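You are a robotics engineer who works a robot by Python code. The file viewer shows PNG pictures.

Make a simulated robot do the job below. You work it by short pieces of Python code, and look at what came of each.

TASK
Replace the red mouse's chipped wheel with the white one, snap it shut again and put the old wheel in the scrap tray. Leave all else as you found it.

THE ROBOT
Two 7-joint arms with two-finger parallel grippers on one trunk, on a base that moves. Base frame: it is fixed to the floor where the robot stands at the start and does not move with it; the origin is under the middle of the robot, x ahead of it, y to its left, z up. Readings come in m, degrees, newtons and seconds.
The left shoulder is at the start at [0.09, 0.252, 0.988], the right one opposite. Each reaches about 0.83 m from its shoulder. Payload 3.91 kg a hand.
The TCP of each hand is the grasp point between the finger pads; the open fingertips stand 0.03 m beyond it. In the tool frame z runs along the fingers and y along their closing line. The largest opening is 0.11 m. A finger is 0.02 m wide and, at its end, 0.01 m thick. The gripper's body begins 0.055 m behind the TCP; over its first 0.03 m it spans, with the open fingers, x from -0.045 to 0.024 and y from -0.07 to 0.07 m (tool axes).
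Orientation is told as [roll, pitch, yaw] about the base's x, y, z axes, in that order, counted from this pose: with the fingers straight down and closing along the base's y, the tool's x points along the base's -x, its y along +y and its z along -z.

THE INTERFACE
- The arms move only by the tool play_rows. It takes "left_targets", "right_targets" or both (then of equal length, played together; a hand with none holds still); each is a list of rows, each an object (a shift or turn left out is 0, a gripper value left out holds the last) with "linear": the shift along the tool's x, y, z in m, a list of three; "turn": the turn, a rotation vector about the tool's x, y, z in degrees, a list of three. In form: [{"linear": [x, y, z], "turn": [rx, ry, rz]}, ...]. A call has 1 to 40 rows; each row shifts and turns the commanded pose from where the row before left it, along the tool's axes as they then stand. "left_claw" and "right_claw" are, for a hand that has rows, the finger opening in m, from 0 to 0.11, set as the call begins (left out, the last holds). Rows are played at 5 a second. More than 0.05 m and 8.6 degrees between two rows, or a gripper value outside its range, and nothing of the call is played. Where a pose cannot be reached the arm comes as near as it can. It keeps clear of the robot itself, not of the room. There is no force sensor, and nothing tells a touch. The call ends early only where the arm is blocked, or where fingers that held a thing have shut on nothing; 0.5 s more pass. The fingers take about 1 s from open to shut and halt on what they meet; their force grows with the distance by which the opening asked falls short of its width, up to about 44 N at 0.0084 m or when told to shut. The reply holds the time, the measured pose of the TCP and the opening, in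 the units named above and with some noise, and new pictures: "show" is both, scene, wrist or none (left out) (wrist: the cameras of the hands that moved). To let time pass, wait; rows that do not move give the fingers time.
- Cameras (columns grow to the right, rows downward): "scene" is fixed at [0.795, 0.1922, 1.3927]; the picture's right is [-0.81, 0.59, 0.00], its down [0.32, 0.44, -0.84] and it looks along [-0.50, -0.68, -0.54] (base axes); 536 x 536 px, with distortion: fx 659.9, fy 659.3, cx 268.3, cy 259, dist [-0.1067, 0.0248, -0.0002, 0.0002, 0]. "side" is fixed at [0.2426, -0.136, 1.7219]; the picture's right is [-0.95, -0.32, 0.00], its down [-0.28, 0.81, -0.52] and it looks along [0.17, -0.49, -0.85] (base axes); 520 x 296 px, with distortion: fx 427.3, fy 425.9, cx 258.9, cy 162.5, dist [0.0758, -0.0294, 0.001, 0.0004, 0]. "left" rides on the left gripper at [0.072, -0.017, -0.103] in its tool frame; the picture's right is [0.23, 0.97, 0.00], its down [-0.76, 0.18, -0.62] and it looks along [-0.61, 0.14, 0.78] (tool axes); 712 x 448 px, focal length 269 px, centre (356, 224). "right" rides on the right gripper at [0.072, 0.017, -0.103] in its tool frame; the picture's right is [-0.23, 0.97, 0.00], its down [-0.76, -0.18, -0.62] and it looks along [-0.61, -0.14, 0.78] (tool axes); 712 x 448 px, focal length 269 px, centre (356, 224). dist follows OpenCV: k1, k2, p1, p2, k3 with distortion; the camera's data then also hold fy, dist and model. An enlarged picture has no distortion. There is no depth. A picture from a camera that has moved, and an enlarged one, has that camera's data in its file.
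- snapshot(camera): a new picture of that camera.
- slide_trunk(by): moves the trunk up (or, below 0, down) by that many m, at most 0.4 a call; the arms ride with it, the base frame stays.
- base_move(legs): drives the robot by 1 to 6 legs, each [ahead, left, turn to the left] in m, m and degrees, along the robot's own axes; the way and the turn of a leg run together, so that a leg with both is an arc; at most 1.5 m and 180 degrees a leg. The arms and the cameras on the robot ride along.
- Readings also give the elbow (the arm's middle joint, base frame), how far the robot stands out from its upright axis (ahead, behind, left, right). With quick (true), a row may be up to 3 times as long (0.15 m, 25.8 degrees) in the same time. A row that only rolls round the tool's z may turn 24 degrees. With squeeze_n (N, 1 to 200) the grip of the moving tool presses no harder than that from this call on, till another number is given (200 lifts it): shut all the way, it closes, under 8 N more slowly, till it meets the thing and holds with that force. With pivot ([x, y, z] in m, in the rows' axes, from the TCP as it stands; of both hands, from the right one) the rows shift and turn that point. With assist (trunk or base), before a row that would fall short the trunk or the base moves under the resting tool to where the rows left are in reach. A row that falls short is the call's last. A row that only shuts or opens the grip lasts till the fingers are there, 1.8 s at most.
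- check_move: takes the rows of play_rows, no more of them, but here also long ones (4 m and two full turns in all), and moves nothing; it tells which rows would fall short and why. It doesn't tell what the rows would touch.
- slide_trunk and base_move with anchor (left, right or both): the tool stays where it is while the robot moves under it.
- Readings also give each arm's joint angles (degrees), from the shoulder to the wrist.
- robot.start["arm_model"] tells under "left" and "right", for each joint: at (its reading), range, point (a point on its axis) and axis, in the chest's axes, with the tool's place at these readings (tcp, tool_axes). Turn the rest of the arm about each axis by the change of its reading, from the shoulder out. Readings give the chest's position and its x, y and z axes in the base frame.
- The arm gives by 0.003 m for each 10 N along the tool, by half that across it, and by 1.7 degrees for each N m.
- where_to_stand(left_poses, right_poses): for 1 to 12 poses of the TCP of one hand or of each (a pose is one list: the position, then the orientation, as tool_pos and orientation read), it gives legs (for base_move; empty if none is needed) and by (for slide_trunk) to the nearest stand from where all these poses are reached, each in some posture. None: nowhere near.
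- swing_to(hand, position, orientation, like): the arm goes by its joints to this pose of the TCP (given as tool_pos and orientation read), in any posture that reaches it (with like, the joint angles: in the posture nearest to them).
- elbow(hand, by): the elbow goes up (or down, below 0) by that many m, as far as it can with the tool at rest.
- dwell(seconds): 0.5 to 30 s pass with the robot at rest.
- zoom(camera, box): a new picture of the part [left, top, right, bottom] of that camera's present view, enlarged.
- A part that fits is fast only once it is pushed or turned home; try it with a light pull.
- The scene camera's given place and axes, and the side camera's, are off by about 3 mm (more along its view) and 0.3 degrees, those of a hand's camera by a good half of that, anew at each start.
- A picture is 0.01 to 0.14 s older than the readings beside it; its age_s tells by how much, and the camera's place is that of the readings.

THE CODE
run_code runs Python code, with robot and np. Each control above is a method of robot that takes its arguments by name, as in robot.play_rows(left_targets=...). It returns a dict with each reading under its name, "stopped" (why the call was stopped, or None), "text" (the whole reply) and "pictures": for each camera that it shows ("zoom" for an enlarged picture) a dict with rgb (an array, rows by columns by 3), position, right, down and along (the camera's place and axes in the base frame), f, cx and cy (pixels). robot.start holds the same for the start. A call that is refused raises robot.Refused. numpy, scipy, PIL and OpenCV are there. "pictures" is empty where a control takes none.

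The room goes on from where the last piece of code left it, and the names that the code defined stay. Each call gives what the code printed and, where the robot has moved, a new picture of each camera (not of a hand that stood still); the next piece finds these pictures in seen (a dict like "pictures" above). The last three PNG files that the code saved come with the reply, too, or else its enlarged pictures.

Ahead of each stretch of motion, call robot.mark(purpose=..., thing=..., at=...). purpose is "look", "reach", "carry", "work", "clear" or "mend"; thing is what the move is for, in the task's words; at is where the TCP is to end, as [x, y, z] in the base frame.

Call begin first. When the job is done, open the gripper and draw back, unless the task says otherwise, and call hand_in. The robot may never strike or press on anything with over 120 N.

Request:
begin()

```text
The code runs in /workdir/runs/start0.
t: 0.0
left_tool_pos: [0.4289, -0.0474, 0.9847]
left_orientation: [0.1, 0.0, 0.0]
left_gripper_width: 0.1102
left_joint angles: [133.3, 0.8, -64.6, 91.5, 98.4, -115.2, 94.1]
left_elbow: [0.4184, 0.234, 1.042]
right_tool_pos: [0.2786, -0.4138, 1.0417]
right_orientation: [0.0, -0.2, 0.0]
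right_gripper_width: 0.11
right_joint angles: [72.5, 128.6, -6.4, 125.3, 135.7, -97.3, 23.5]
right_elbow: [-0.0045, -0.515, 1.1692]
trunk travel left (down, up): [-0.247, 0.267]
robot x, y, heading: [0.0019, -0.0016, -0.1]
stands out: [0.495, 0.321, 0.318, 0.594]
chest position: [0.0736, -0.0007, 1.0006]
chest axes: [[0.8052, 0.0, -0.593], [0.0, 1.0, 0.0], [0.593, 0.0, 0.8052]]
at 0 s; pictures: scene, right, left, side
```

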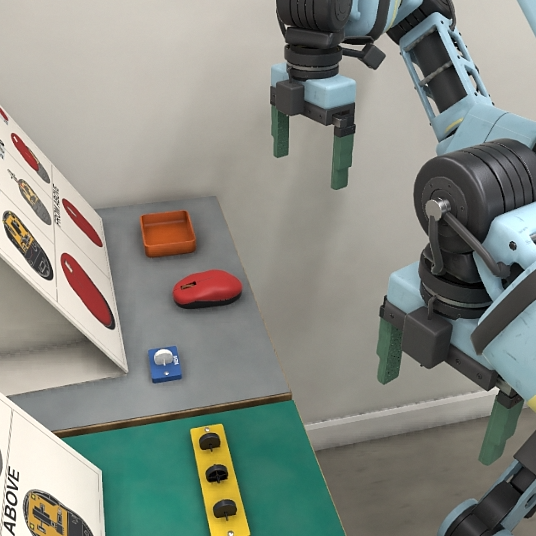

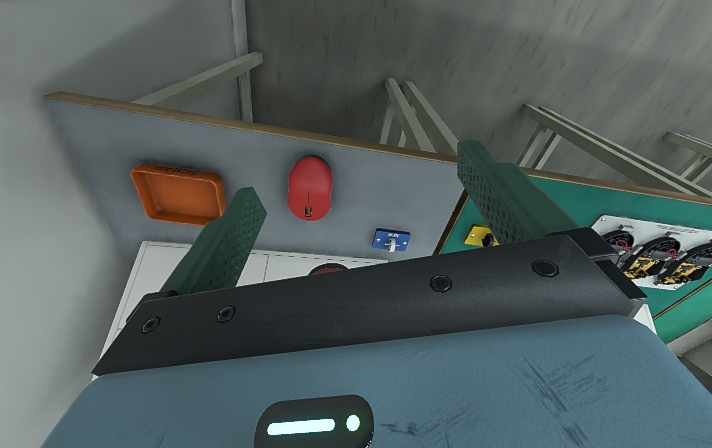

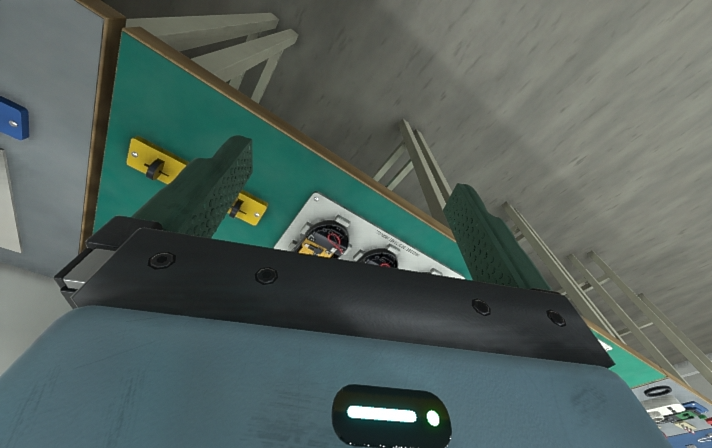

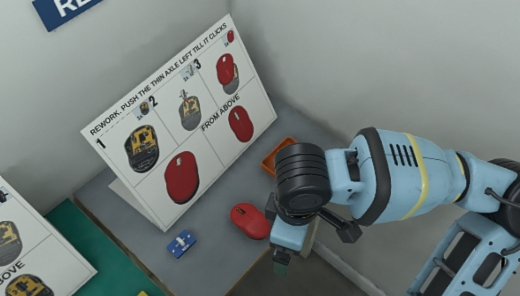

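```python
from PIL import Image
import cv2, json
print(robot.start.keys())
print(robot.start['arm_model'])
def save(p,name):
    Image.fromarray(np.asarray(p['rgb']).astype(np.uint8)).save(name)
def z(cam,box,name):
    r=robot.zoom(camera=cam,box=box)
    p=r['pictures']['zoom']
    save(p,name)
    return p
p1=z('side',[70,10,290,240],'a.png')
print({k:(v if k!='rgb' else v.shape) for k,v in p1.items()})
p2=z('scene',[130,200,270,400],'b.png')
p3=z('scene',[0,100,140,380],'c.png')
```

```text
dict_keys(['stopped', 'text', 't', 'left_tool_pos', 'left_orientation', 'left_gripper_width', 'left_joint angles', 'left_elbow', 'right_tool_pos', 'right_orientation', 'right_gripper_width', 'right_joint angles', 'right_elbow', 'trunk travel left (down, up)', 'robot x, y, heading', 'stands out', 'chest position', 'chest axes', 'pictures', 'arm_model'])
{'left': {'at': [133.33, 0.83, -64.58, 91.53, 98.41, -115.17, 94.11], 'range': [[-66.0, 170.0], [-23.0, 147.0], [-147.0, 147.0], [2.0, 144.0], [-164.0, 164.0], [-115.0, 115.0], [-172.0, 172.0]], 'point': [[0.02, 0.182, 0.0], [0.02, 0.252, 0.0], [0.0926, 0.2534, 0.0685], [0.2535, 0.2297, 0.238], [0.2452, 0.1406, 0.2886], [0.1816, -0.048, 0.3518], [0.2142, -0.048, 0.3075]], 'axis': [[0.0, -1.0, 0.0], [-0.6862, 0.0, 0.7274], [-0.7273, -0.0144, -0.6861], [0.6243, -0.4291, -0.6528], [0.3043, 0.9032, -0.3027], [-0.803, 0.0723, -0.5916], [-0.5932, -0.0011, 0.8051]], 'slides': [False, False, False, False, False, False, False], 'tcp': [0.2943, -0.0478, 0.1988], 'tool_axes': [[-0.8051, 0.0006, -0.5932], [-0.0002, 1.0, 0.0012], [0.5932, 0.0011, -0.8051]]}, 'right': {'at': [72.51, 128.62, -6.44, 125.31, 135.67, -97.35, 23.46], 'range': [[-66.0, 170.0], [-23.0, 147.0], [-147.0, 147.0], [2.0, 144.0], [-164.0, 164.0], [-115.0, 115.0], [-172.0, 172.0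]], 'point': [[0.02, -0.182, 0.0], [0.02, -0.252, 0.0], [-0.0394, -0.33, 0.0187], [-0.1666, -0.5141, 0.0901], [-0.1101, -0.4957, 0.1739], [0.027, -0.4133, 0.3083], [0.0596, -0.4133, 0.2641]], 'axis': [[0.0, -1.0, 0.0], [-0.3006, 0.0, -0.9538], [-0.5953, -0.7813, 0.1876], [-0.7067, 0.6202, 0.3404], [0.656, 0.3944, 0.6435], [0.3205, -0.9175, 0.2355], [0.5938, 0.0009, -0.8046]], 'slides': [False, False, False, False, False, False, False], 'tcp': [0.1398, -0.4131, 0.1554], 'tool_axes': [[-0.8046, 0.0003, -0.5938], [-0.0002, 1.0, 0.0009], [0.5938, 0.0009, -0.8046]]}}
{'position': array([ 0.2426, -0.136 ,  1.7219]), 'right': array([-0.9461, -0.3239,  0.    ]), 'down': array([-0.2762,  0.8067, -0.5225]), 'along': array([ 0.1692, -0.4943, -0.8526]), 'f': 550.7, 'cx': 360.0, 'cy': 195.4, 'age_s': 0.023, 'rgb': (295, 520, 3)}
at 0 s; pictures: a.png, b.png, c.png
```

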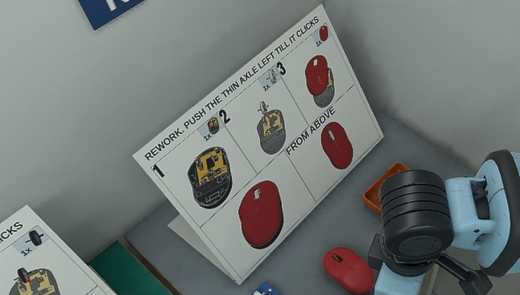

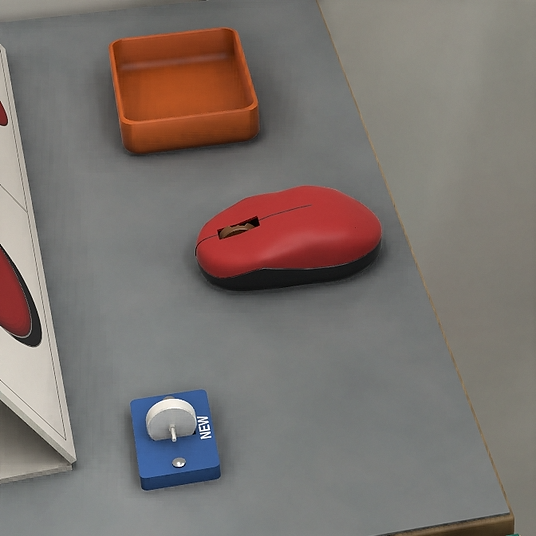

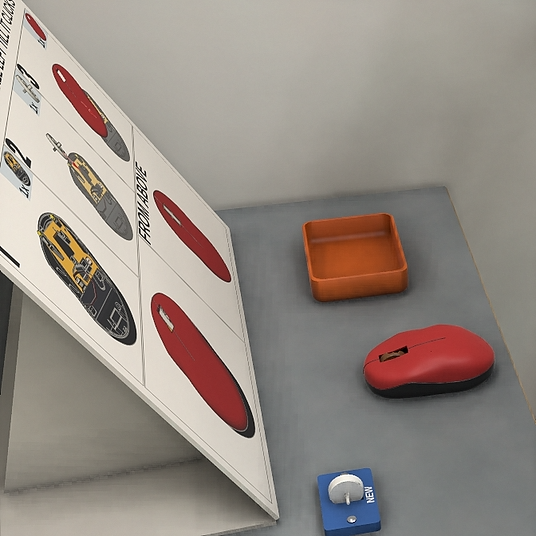

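```python
p1=z('side',[110,95,180,180],'a.png')
p2=z('side',[165,55,215,140],'b.png')
p3=z('side',[205,20,255,100],'c.png')
```

```text
at 0 s; pictures: a.png, b.png, c.png
```

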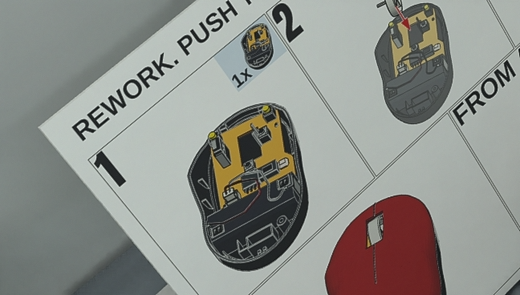

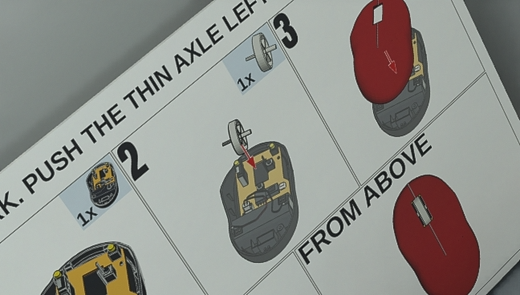

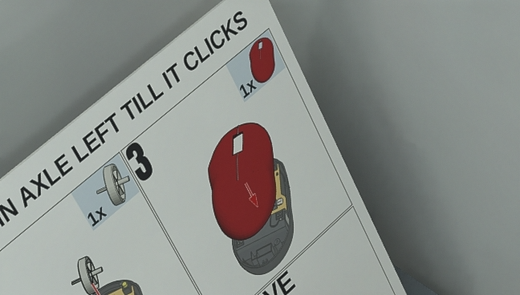

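```python
p1=z('scene',[165,245,255,335],'a.png')
p2=z('scene',[135,335,195,395],'b.png')
p3=z('scene',[0,150,70,240],'c.png')
```

```text
at 0 s; pictures: a.png, b.png, c.png
```

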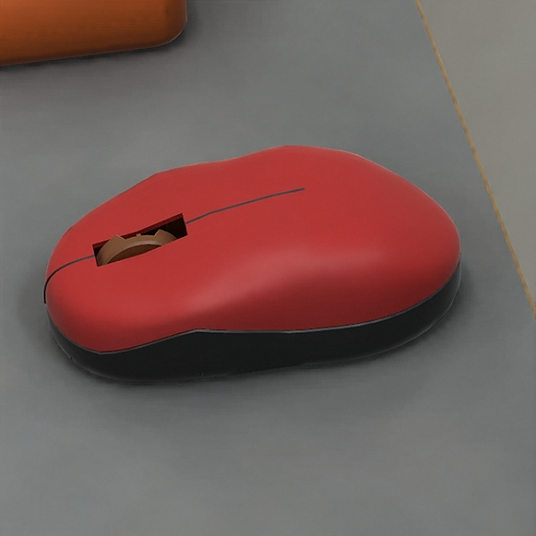

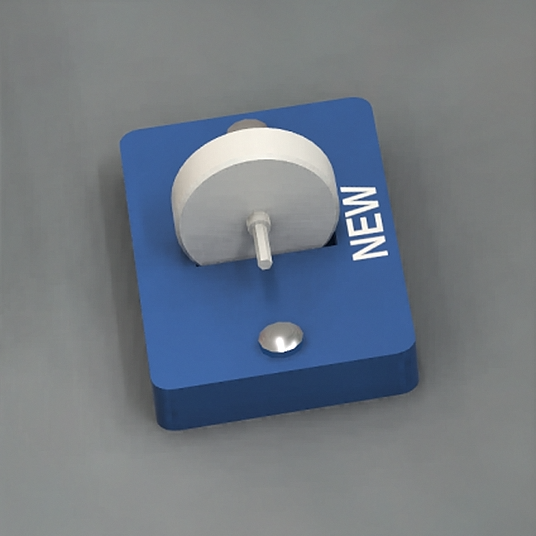

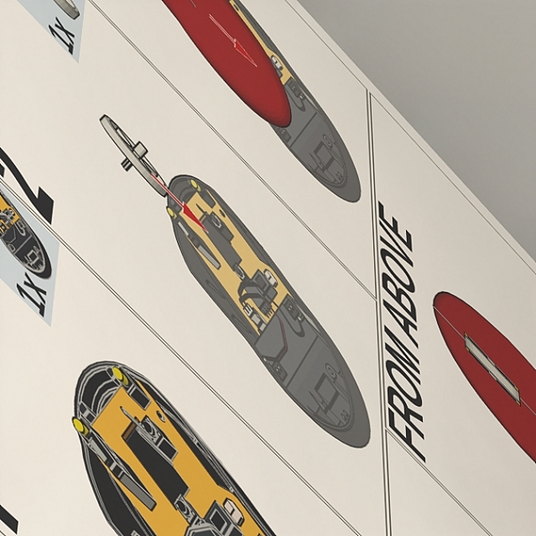

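```python
p1=z('right',[255,145,365,230],'a.png')
p2=z('right',[360,220,425,262],'b.png')
p3=z('side',[160,190,280,265],'c.png')
```

```text
at 0 s; pictures: a.png, b.png, c.png
```

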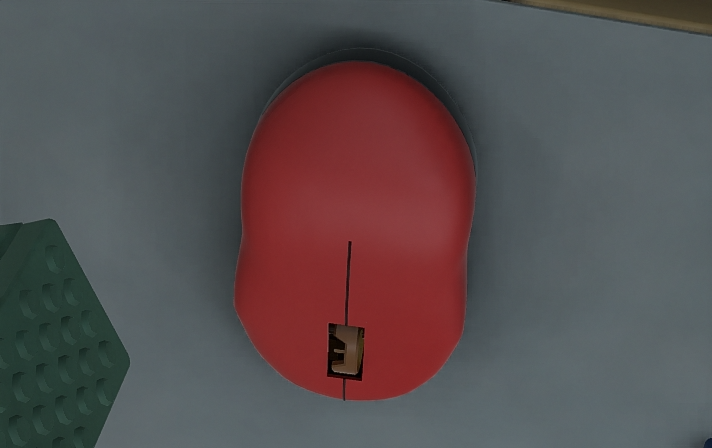

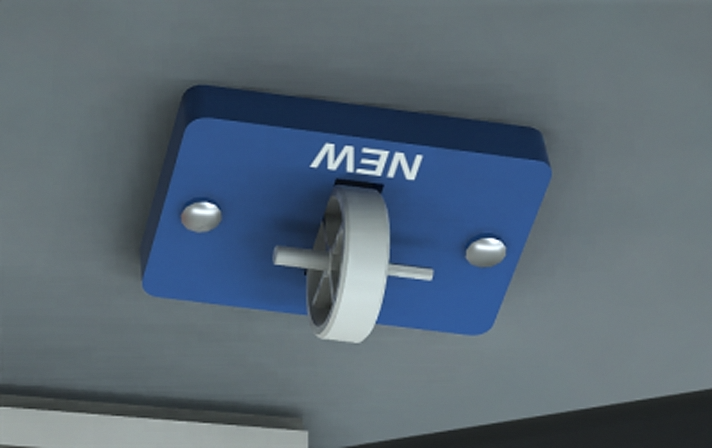

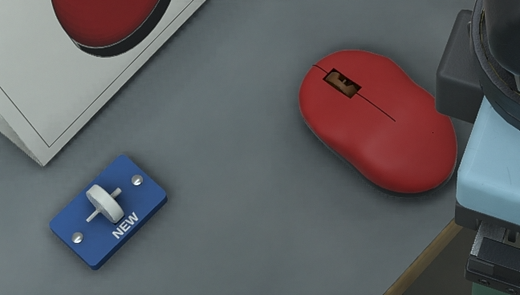

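```python
p1=z('side',[115,125,170,160],'a.png')
p2=z('side',[160,85,220,125],'b.png')
p3=z('right',[590,205,712,295],'c.png')
```

```text
at 0 s; pictures: a.png, b.png, c.png
```

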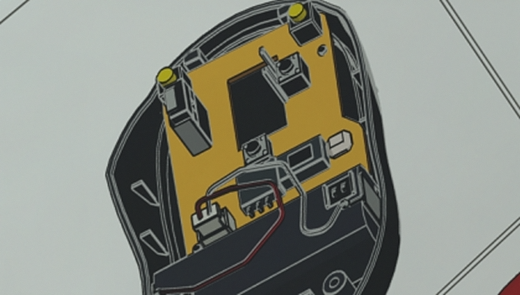

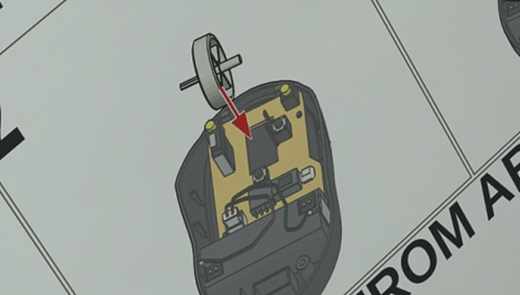

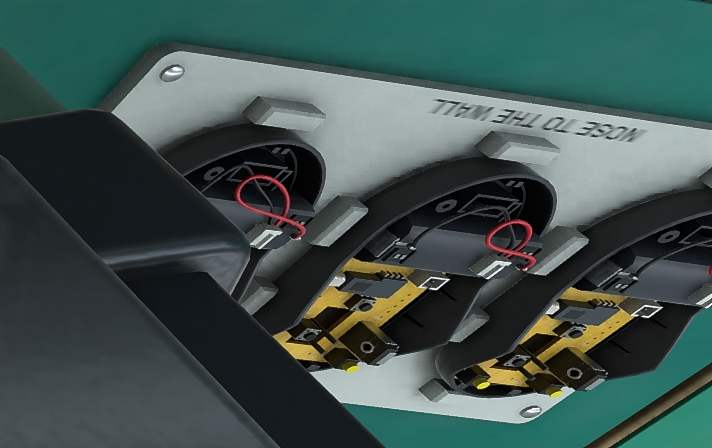

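```python
p1=z('left',[280,205,370,265],'a.png')
p2=z('side',[0,170,120,296],'b.png')
p3=z('side',[0,0,140,60],'c.png')
```

```text
at 0 s; pictures: a.png, b.png, c.png
```

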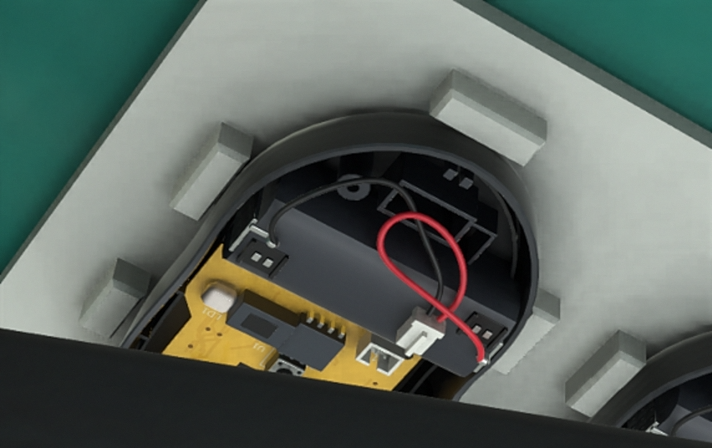

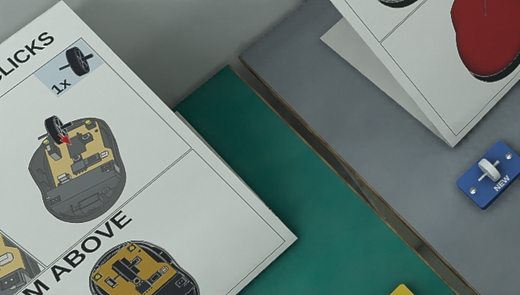

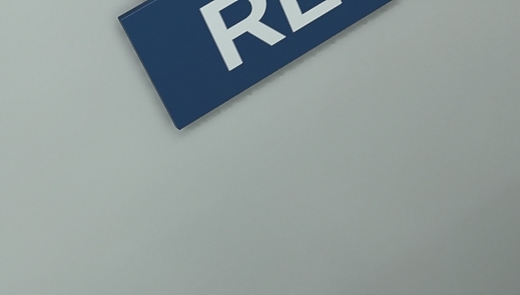

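```python
def ray(p,u,v):
    d=np.array(p['along'])+np.array(p['right'])*(u-p['cx'])/p['f']+np.array(p['down'])*(v-p['cy'])/p['f']
    return np.array(p['position'],float), d/np.linalg.norm(d)
def tri(obs):
    A=np.zeros((3,3));b=np.zeros(3)
    for p,u,v in obs:
        o,d=ray(p,u,v);M=np.eye(3)-np.outer(d,d);A+=M;b+=M@o
    X=np.linalg.solve(A,b)
    res=[]
    for p,u,v in obs:
        o,d=ray(p,u,v);res.append(np.linalg.norm(np.cross(X-o,d)))
    return X.round(4),(np.array(res)*1000).round(1)
def proj(p,X):
    d=np.array(X,float)-np.array(p['position'])
    zc=d@np.array(p['along'])
    return np.stack([p['cx']+p['f']*(d@np.array(p['right']))/zc,p['cy']+p['f']*(d@np.array(p['down']))/zc],-1)
def onz(p,u,v,zz):
    o,d=ray(p,u,v);return o+d*(zz-o[2])/d[2]
Sh=z('scene',[135,335,195,395],'a.png')
Rh=z('right',[360,220,425,262],'b.png')
Dh=z('side',[160,226,204,262],'c.png')
for p in (Sh,Rh,Dh): print({k:(v if k!='rgb' else v.shape) for k,v in p.items()})
```

```text
{'position': array([0.795 , 0.1922, 1.3927]), 'right': array([-0.8053,  0.5928,  0.    ]), 'down': array([ 0.3205,  0.4354, -0.8412]), 'along': array([-0.4987, -0.6775, -0.5407]), 'f': 5792.2, 'cx': 1180.9, 'cy': -669.7, 'age_s': 0.044, 'rgb': (536, 536, 3)}
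{'position': array([ 0.2061, -0.3961,  1.1457]), 'right': array([2.265e-01, 9.740e-01, 7.000e-04]), 'down': array([ 0.7614, -0.1777,  0.6234]), 'along': array([ 0.6074, -0.1406, -0.7818]), 'f': 2870.7, 'cx': -33.3, 'cy': 42.7, 'age_s': 0.023, 'rgb': (448, 712, 3)}
{'position': array([ 0.2426, -0.136 ,  1.7219]), 'right': array([-0.9461, -0.3239,  0.    ]), 'down': array([-0.2762,  0.8067, -0.5225]), 'along': array([ 0.1692, -0.4943, -0.8526]), 'f': 3509.7, 'cx': 888.1, 'cy': -519.9, 'age_s': 0.023, 'rgb': (295, 520, 3)}
at 0 s; pictures: a.png, b.png, c.png
```

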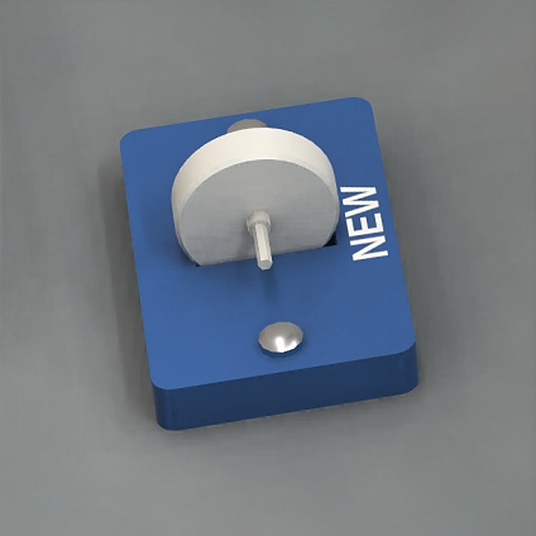

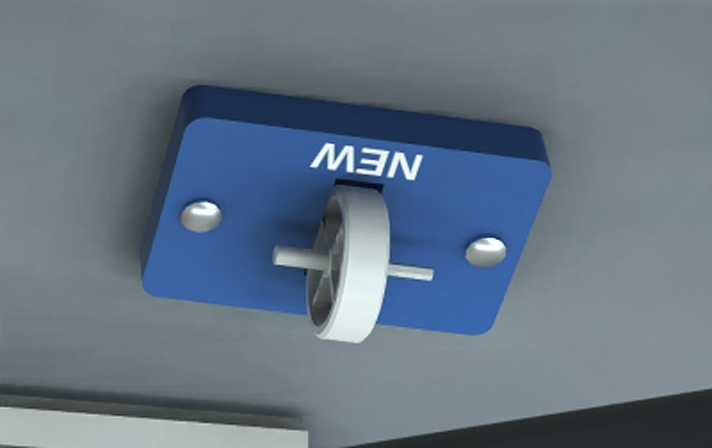

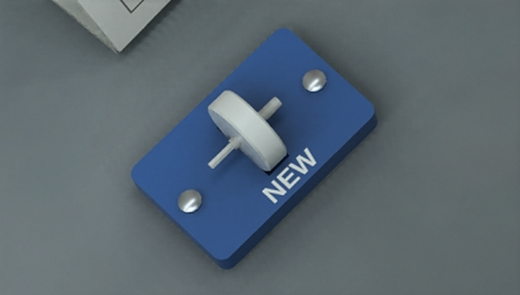

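```python
Sm=z('scene',[165,245,255,335],'a.png')
Rm=z('right',[255,145,365,230],'b.png')
Dm=z('side',[222,198,280,244],'c.png')
for p in (Sm,Rm,Dm): print({k:(v if k!='rgb' else v.shape) for k,v in p.items()})
```

```text
{'position': array([0.795 , 0.1922, 1.3927]), 'right': array([-0.8053,  0.5928,  0.    ]), 'down': array([ 0.3205,  0.4354, -0.8412]), 'along': array([-0.4987, -0.6775, -0.5407]), 'f': 3913.3, 'cx': 614.9, 'cy': 83.0, 'age_s': 0.044, 'rgb': (536, 536, 3)}
{'position': array([ 0.2061, -0.3961,  1.1457]), 'right': array([2.265e-01, 9.740e-01, 7.000e-04]), 'down': array([ 0.7614, -0.1777,  0.6234]), 'along': array([ 0.6074, -0.1406, -0.7818]), 'f': 1418.5, 'cx': 598.4, 'cy': 416.4, 'age_s': 0.023, 'rgb': (448, 712, 3)}
{'position': array([ 0.2426, -0.136 ,  1.7219]), 'right': array([-0.9461, -0.3239,  0.    ]), 'down': array([-0.2762,  0.8067, -0.5225]), 'along': array([ 0.1692, -0.4943, -0.8526]), 'f': 2750.0, 'cx': 310.5, 'cy': -229.2, 'age_s': 0.023, 'rgb': (295, 520, 3)}
at 0 s; pictures: a.png, b.png, c.png
```

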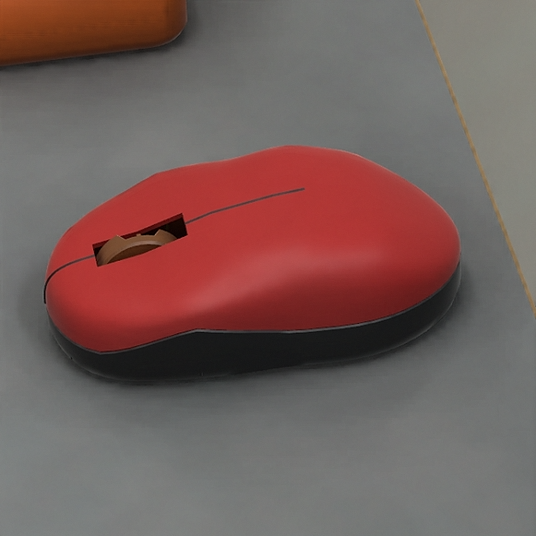

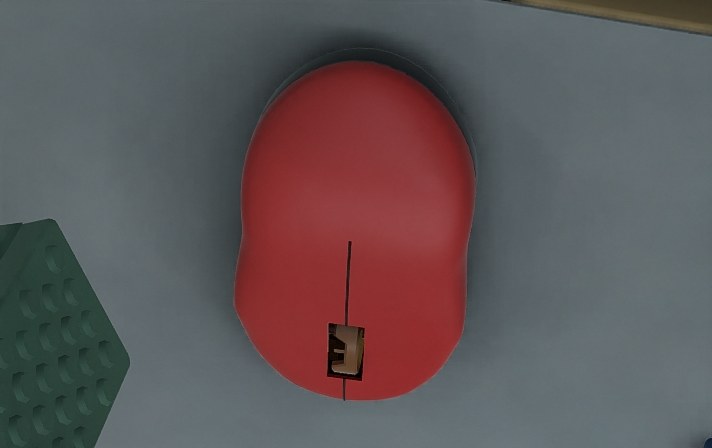

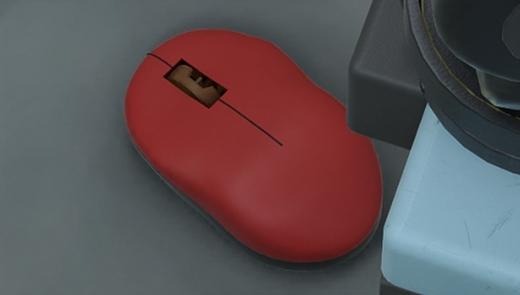

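```python
print('rivet near',tri([(Sh,281,337),(Rh,485,252),(Dh,189.5,201)]))
print('rivet far',tri([(Rh,201,216),(Dh,314.5,81)]))
print('thin tip',tri([(Sh,265,265),(Rh,433,275),(Dh,211,165.5)]))
print('thick tip',tri([(Rh,275,256),(Dh,278,100)]))
print('corner near rear bottom',tri([(Sh,417,388),(Dh,227,268)]))
print('line end',tri([(Sm,304,189),(Rm,350,241),(Dm,282,145)]))
print('slot rear left',tri([(Sm,187,235),(Rm,365,327),(Dm,209,108)]))
print('slot rear right',tri([(Sm,182,213),(Rm,328,323),(Dm,228,90)]))
print('slot front left',tri([(Sm,97,267),(Rm,362,381),(Dm,164,77)]))
print('slot front right',tri([(Sm,92,244),(Rm,327,376),(Dm,181,59)]))
St=z('scene',[130,190,230,270],'a.png')
Rt=z('right',[120,150,240,230],'b.png')
Se=z('scene',[40,180,320,450],'c.png')
```

```text
rivet near (array([ 0.5267, -0.3873,  0.8142]), array([3.8, 3. , 1.6]))
rivet far (array([ 0.5102, -0.4291,  0.8093]), array([0.6, 0.6]))
thin tip (array([ 0.5238, -0.3962,  0.8202]), array([3.8, 3. , 1.2]))
thick tip (array([ 0.5156, -0.4188,  0.8156]), array([0.7, 0.7]))
corner near rear bottom (array([ 0.5129, -0.3751,  0.8081]), array([1.9, 1.9]))
line end (array([ 0.3773, -0.501 ,  0.8405]), array([3.8, 3.1, 1.2]))
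slot rear left (array([ 0.4072, -0.5083,  0.8345]), array([4. , 3.3, 1.1]))
slot rear right (array([ 0.4033, -0.5172,  0.8347]), array([3.9, 3. , 1.3]))
slot front left (array([ 0.4281, -0.5171,  0.8286]), array([4.1, 3. , 1.2]))
slot front right (array([ 0.4244, -0.526 ,  0.8287]), array([4.2, 3.2, 1.5]))
at 0 s; pictures: a.png, b.png, c.png
```

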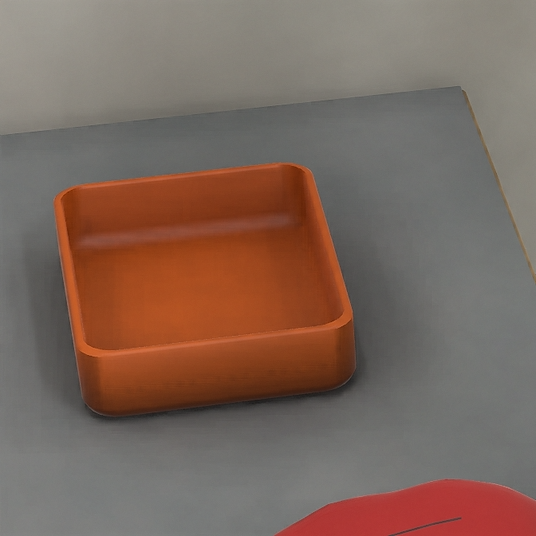

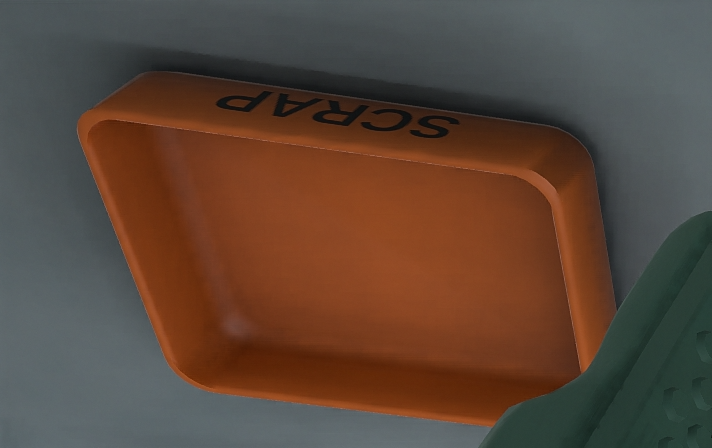

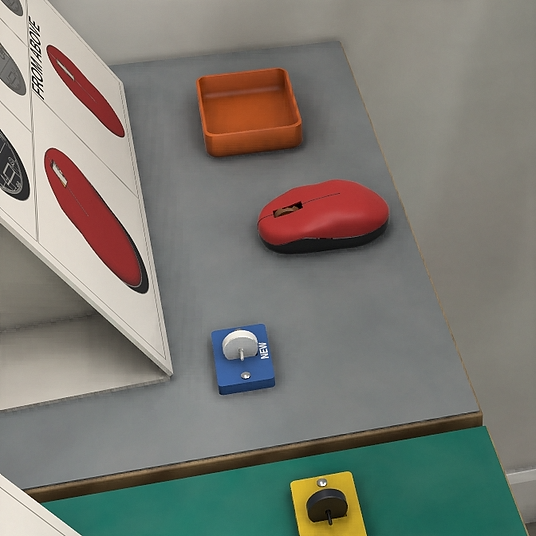

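```python
Sg=z('scene',[255,95,365,205],'a.png')
Sl=z('scene',[360,310,536,486],'b.png')
Sg2=z('scene',[240,0,420,200],'c.png')
P0=robot.start['pictures']
R0=P0['right']
for n,(u,v) in dict(corner_fr=(45,97),edge_mid=(250,130),edge2=(450,162),left_edge=(463,190),left_edge2=(436,253),right_edge=(133,262),board_r=(141,241),board_m=(380,260)).items():
    print(n,onz(R0,u,v,0.80).round(3))
print('wall base',onz(R0,250,120,0).round(3),onz(R0,245,0,0).round(3))
```

```text
corner_fr [ 0.202 -0.776  0.8  ]
edge_mid [ 0.293 -0.556  0.8  ]
edge2 [ 0.397 -0.306  0.8  ]
left_edge [ 0.448 -0.288  0.8  ]
left_edge2 [ 0.572 -0.333  0.8  ]
right_edge [ 0.469 -0.88   0.8  ]
board_r [ 0.427 -0.829  0.8  ]
board_m [ 0.567 -0.434  0.8  ]
wall base [ 0.457 -0.906  0.   ] [ 0.101 -0.743  0.   ]
at 0 s; pictures: a.png, b.png, c.png
```

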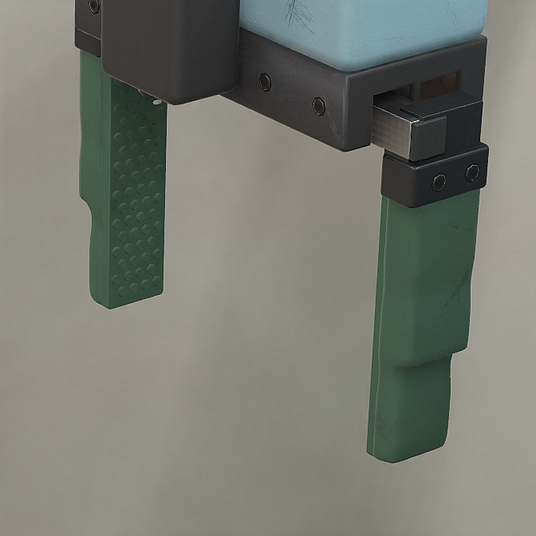

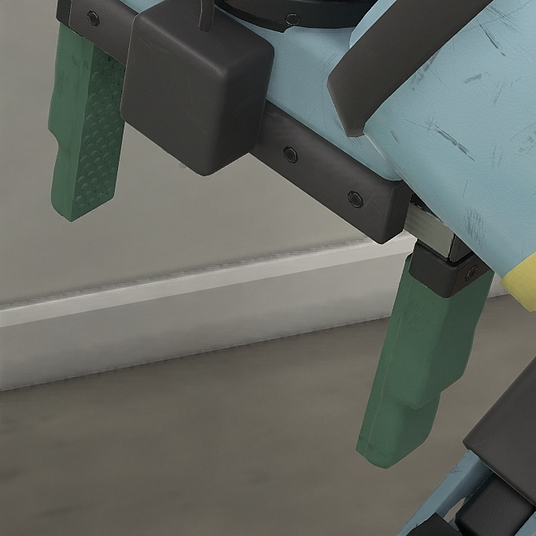

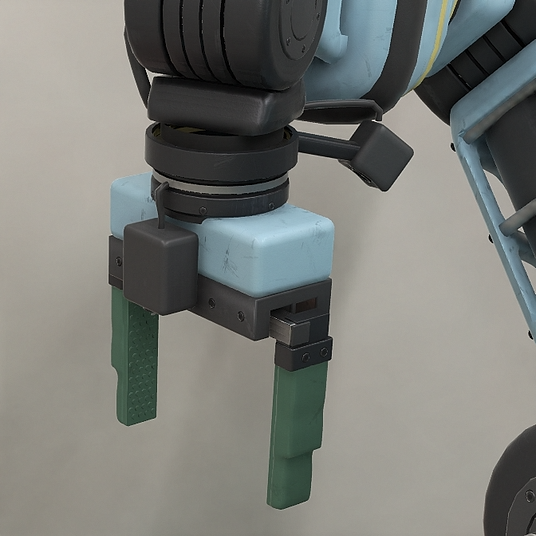

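```python
from scipy.spatial.transform import Rotation as Rot
from PIL import ImageDraw
R00=np.diag([-1.,1,-1])
def ori2R(o): return Rot.from_euler('xyz',o,degrees=True).as_matrix()@R00
def R2ori(R): return Rot.from_matrix(R@R00.T).as_euler('xyz',degrees=True)
def pose(r,h): return np.array(r[h+'_tool_pos'],float),ori2R(r[h+'_orientation'])
def tipc(pos,R,w):
    return [pos+R@np.array([sx*0.01,sy*w/2,0.03]) for sy in(-1,1) for sx in (-1,1)]
def draw(p,pts,name,scale=2,lines=(),crop=None,gamma=1.0):
    a=np.asarray(p['rgb']).astype(float)
    a=(255*(a/255)**gamma).astype(np.uint8)
    im=Image.fromarray(a); im=im.resize((int(im.width*scale),int(im.height*scale)),Image.BICUBIC)
    d=ImageDraw.Draw(im)
    for X in pts:
        u,v=proj(p,X)*scale
        d.line([u-5,v,u+5,v],fill=(255,255,0));d.line([u,v-5,u,v+5],fill=(255,255,0))
    for L in lines:
        q=proj(p,np.array(L))*scale
        d.line([tuple(x) for x in q],fill=(0,255,255))
    if crop: im=im.crop([int(c*scale) for c in crop])
    im.save(name)
st=robot.start
pr,Rr=pose(st,'right');pl,Rl=pose(st,'left')
draw(Sg,tipc(pr,Rr,0.11),'a.png')
draw(Sl,tipc(pl,Rl,0.1102),'b.png')
print([proj(Sg,X).round(1) for X in tipc(pr,Rr,0.11)])
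print([proj(Sl,X).round(1) for X in tipc(pl,Rl,0.11)])
draw(R0,tipc(pr,Rr,0.11),'c.png')
rs=[robot.snapshot(camera='side') for i in range(6)]
print(rs[0]['text'])
for r in rs: print(r.get('right_tool_pos'),r.get('right_orientation'),r.get('t'))
```

```text
[array([121.2, 342.1]), array([176.3, 325.1]), array([374.9, 484.2]), array([431.9, 463.9])]
[array([ 83.3, 247.1]), array([127.3, 221. ]), array([364.3, 471.9]), array([409.2, 438.2])]
taken
None None None
None None None
None None None
None None None
None None None
None None None
at 0 s; pictures: a.png, b.png, c.png
```

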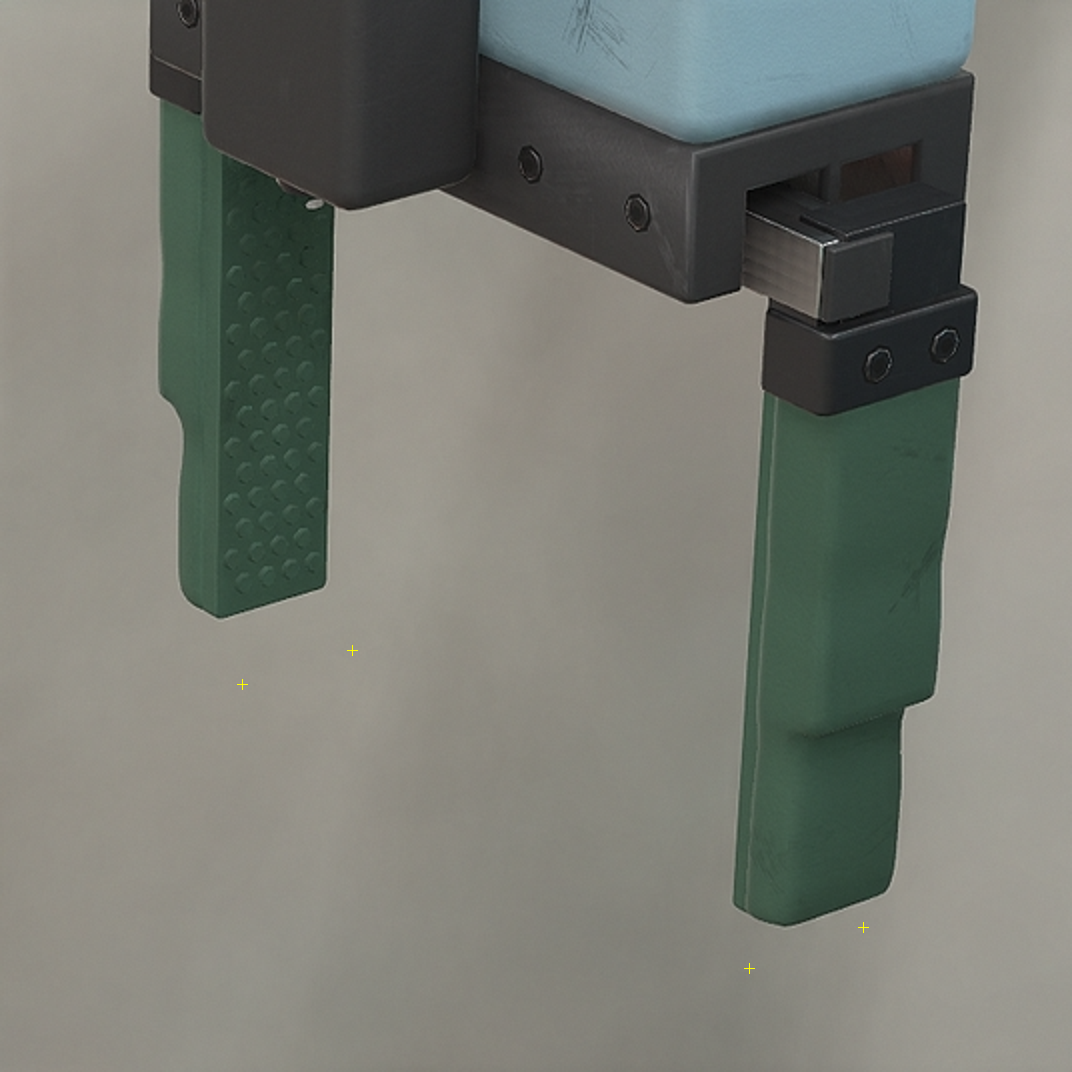

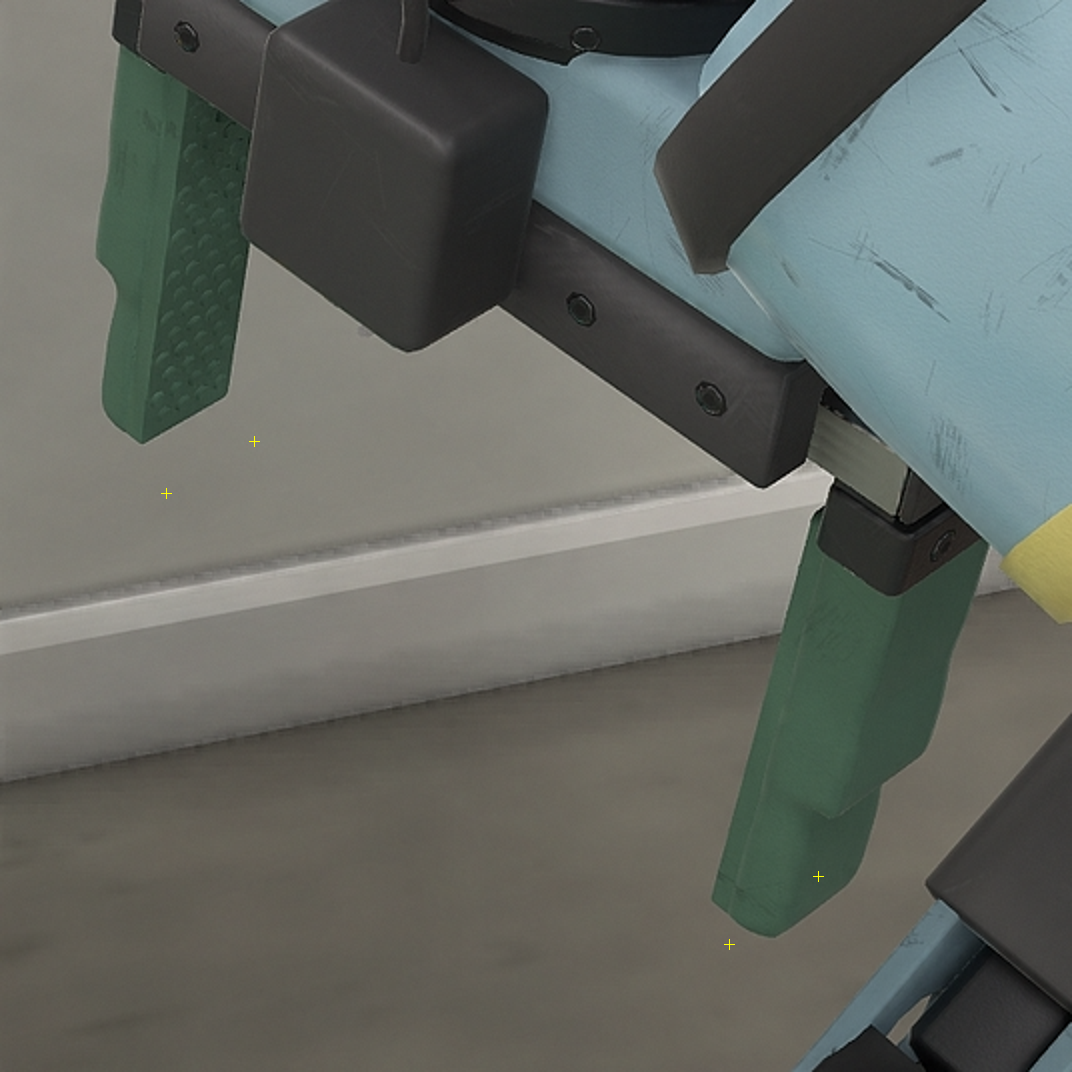

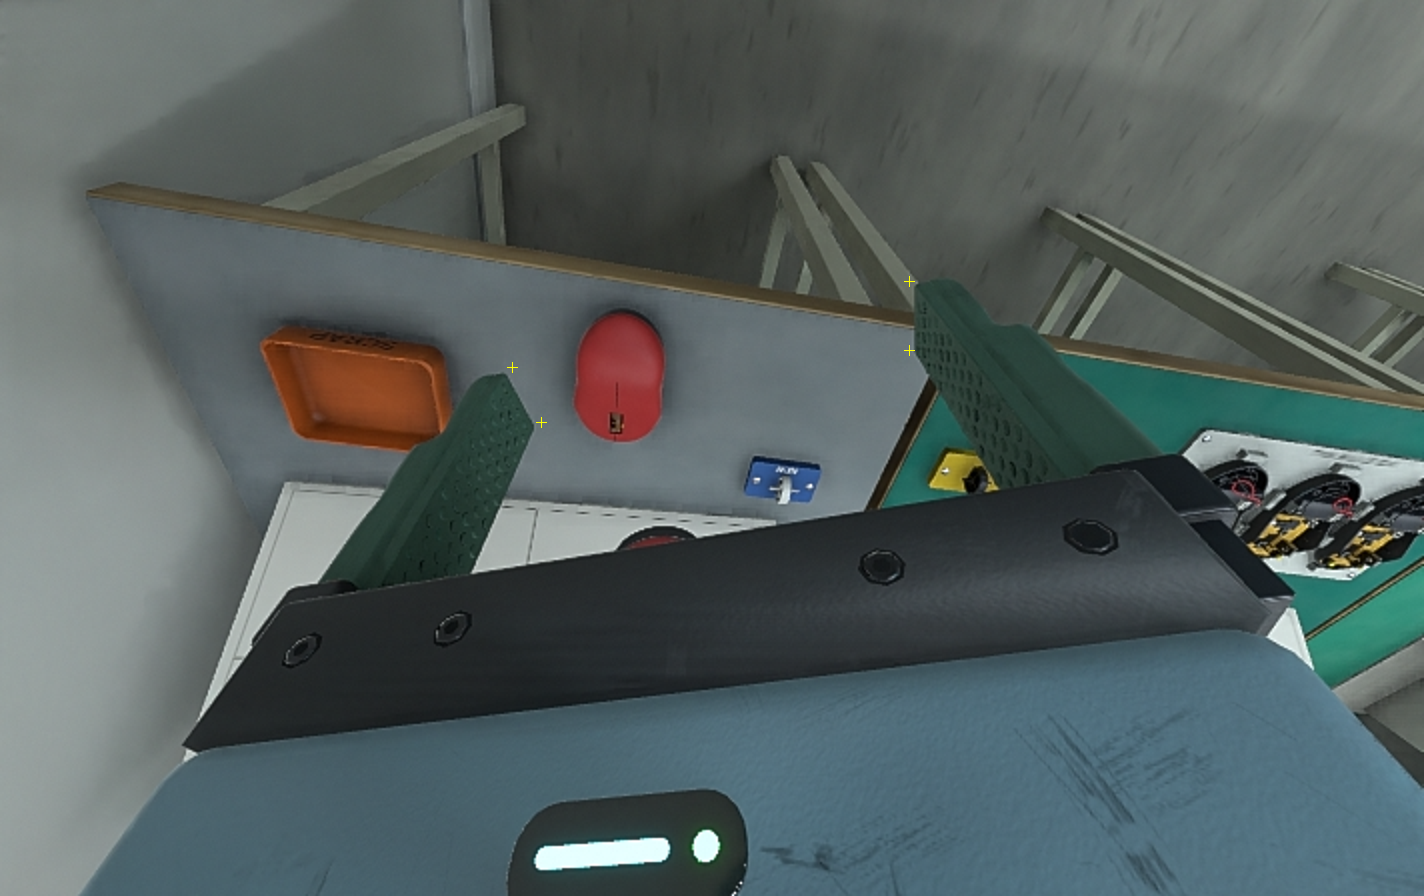

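```python
Rf1=z('right',[225,180,295,224],'a.png')
Rf2=z('right',[430,135,500,179],'b.png')
Df=z('side',[255,240,315,280],'c.png')
print([proj(Rf1,X).round(1) for X in tipc(pr,Rr,0.11)])
print([proj(Rf2,X).round(1) for X in tipc(pr,Rr,0.11)])
print([proj(Df,X).round(1) for X in tipc(pr,Rr,0.11)])
```

```text
[array([467.3, 320.2]), array([317.9,  36.9]), array([2337.5,  -50.6]), array([2335.7, -398.2])]
[array([-1617.9,   777.9]), array([-1767.3,   494.6]), array([252.3, 407.1]), array([250.5,  59.5])]
[array([ 328.8, -208.8]), array([ 407.6, -184.4]), array([192.1, 208.4]), array([276.1, 236.5])]
at 0 s; pictures: a.png, b.png, c.png
```

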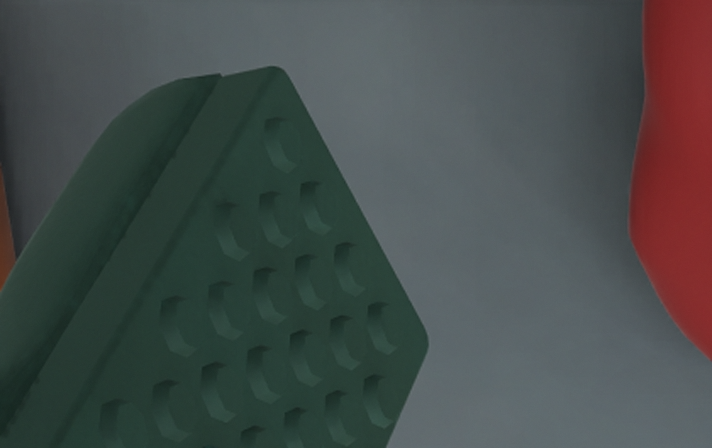

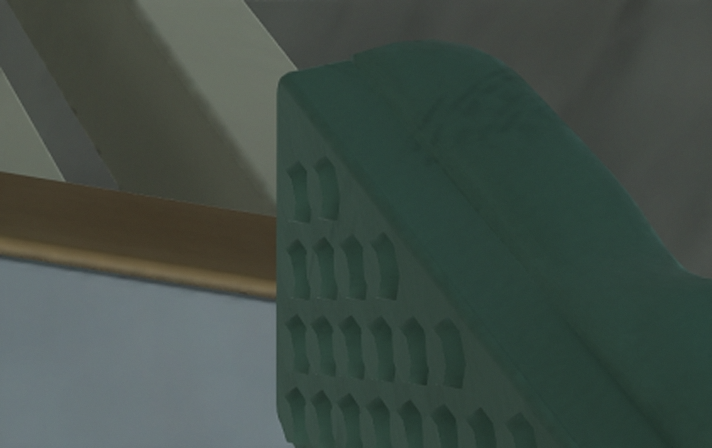

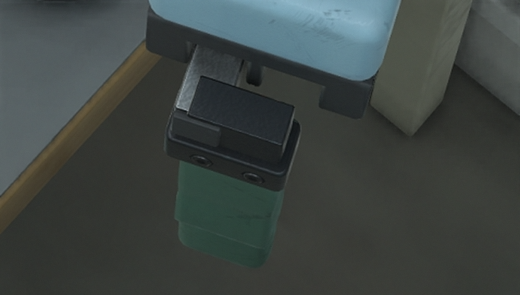

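```python
Lf1=z('left',[215,130,285,174],'a.png')
Lf2=z('left',[420,175,490,219],'b.png')
Lr=z('left',[0,85,160,185],'c.png')
print([proj(Lf1,X).round(1) for X in tipc(pl,Rl,0.11)])
print([proj(Lf2,X).round(1) for X in tipc(pl,Rl,0.11)])
```

```text
[array([417.7, 460.5]), array([418.2, 113.5]), array([2289.1,  830.5]), array([2438.2,  548.2])]
[array([-1667.5,     2.8]), array([-1667. ,  -344.2]), array([203.9, 372.8]), array([353. ,  90.5])]
at 0 s; pictures: a.png, b.png, c.png
```

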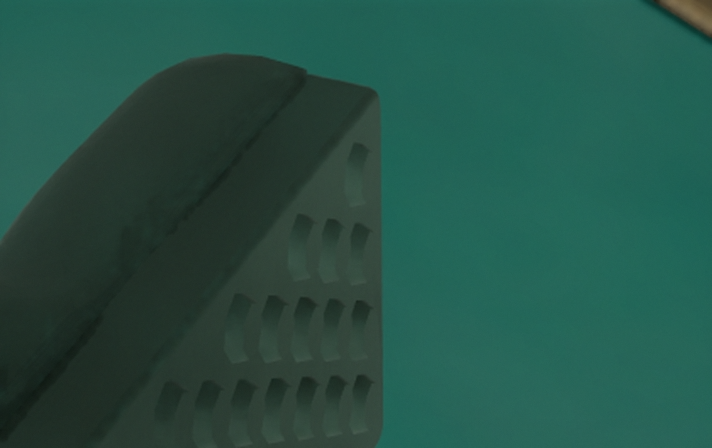

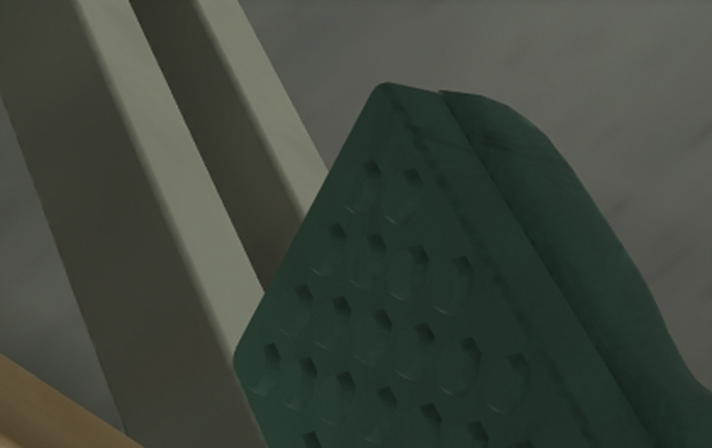

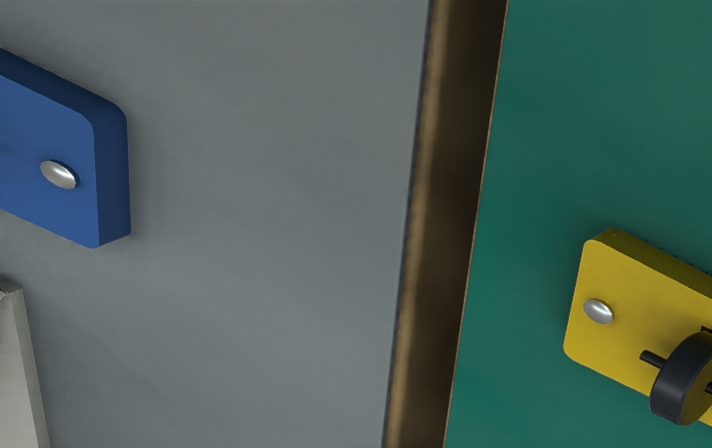

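```python
Sy=z('scene',[165,420,281,536],'a.png')
Ry=z('right',[445,210,515,254],'b.png')
Lr2=z('left',[240,175,330,230],'c.png')
```

```text
at 0 s; pictures: a.png, b.png, c.png
```

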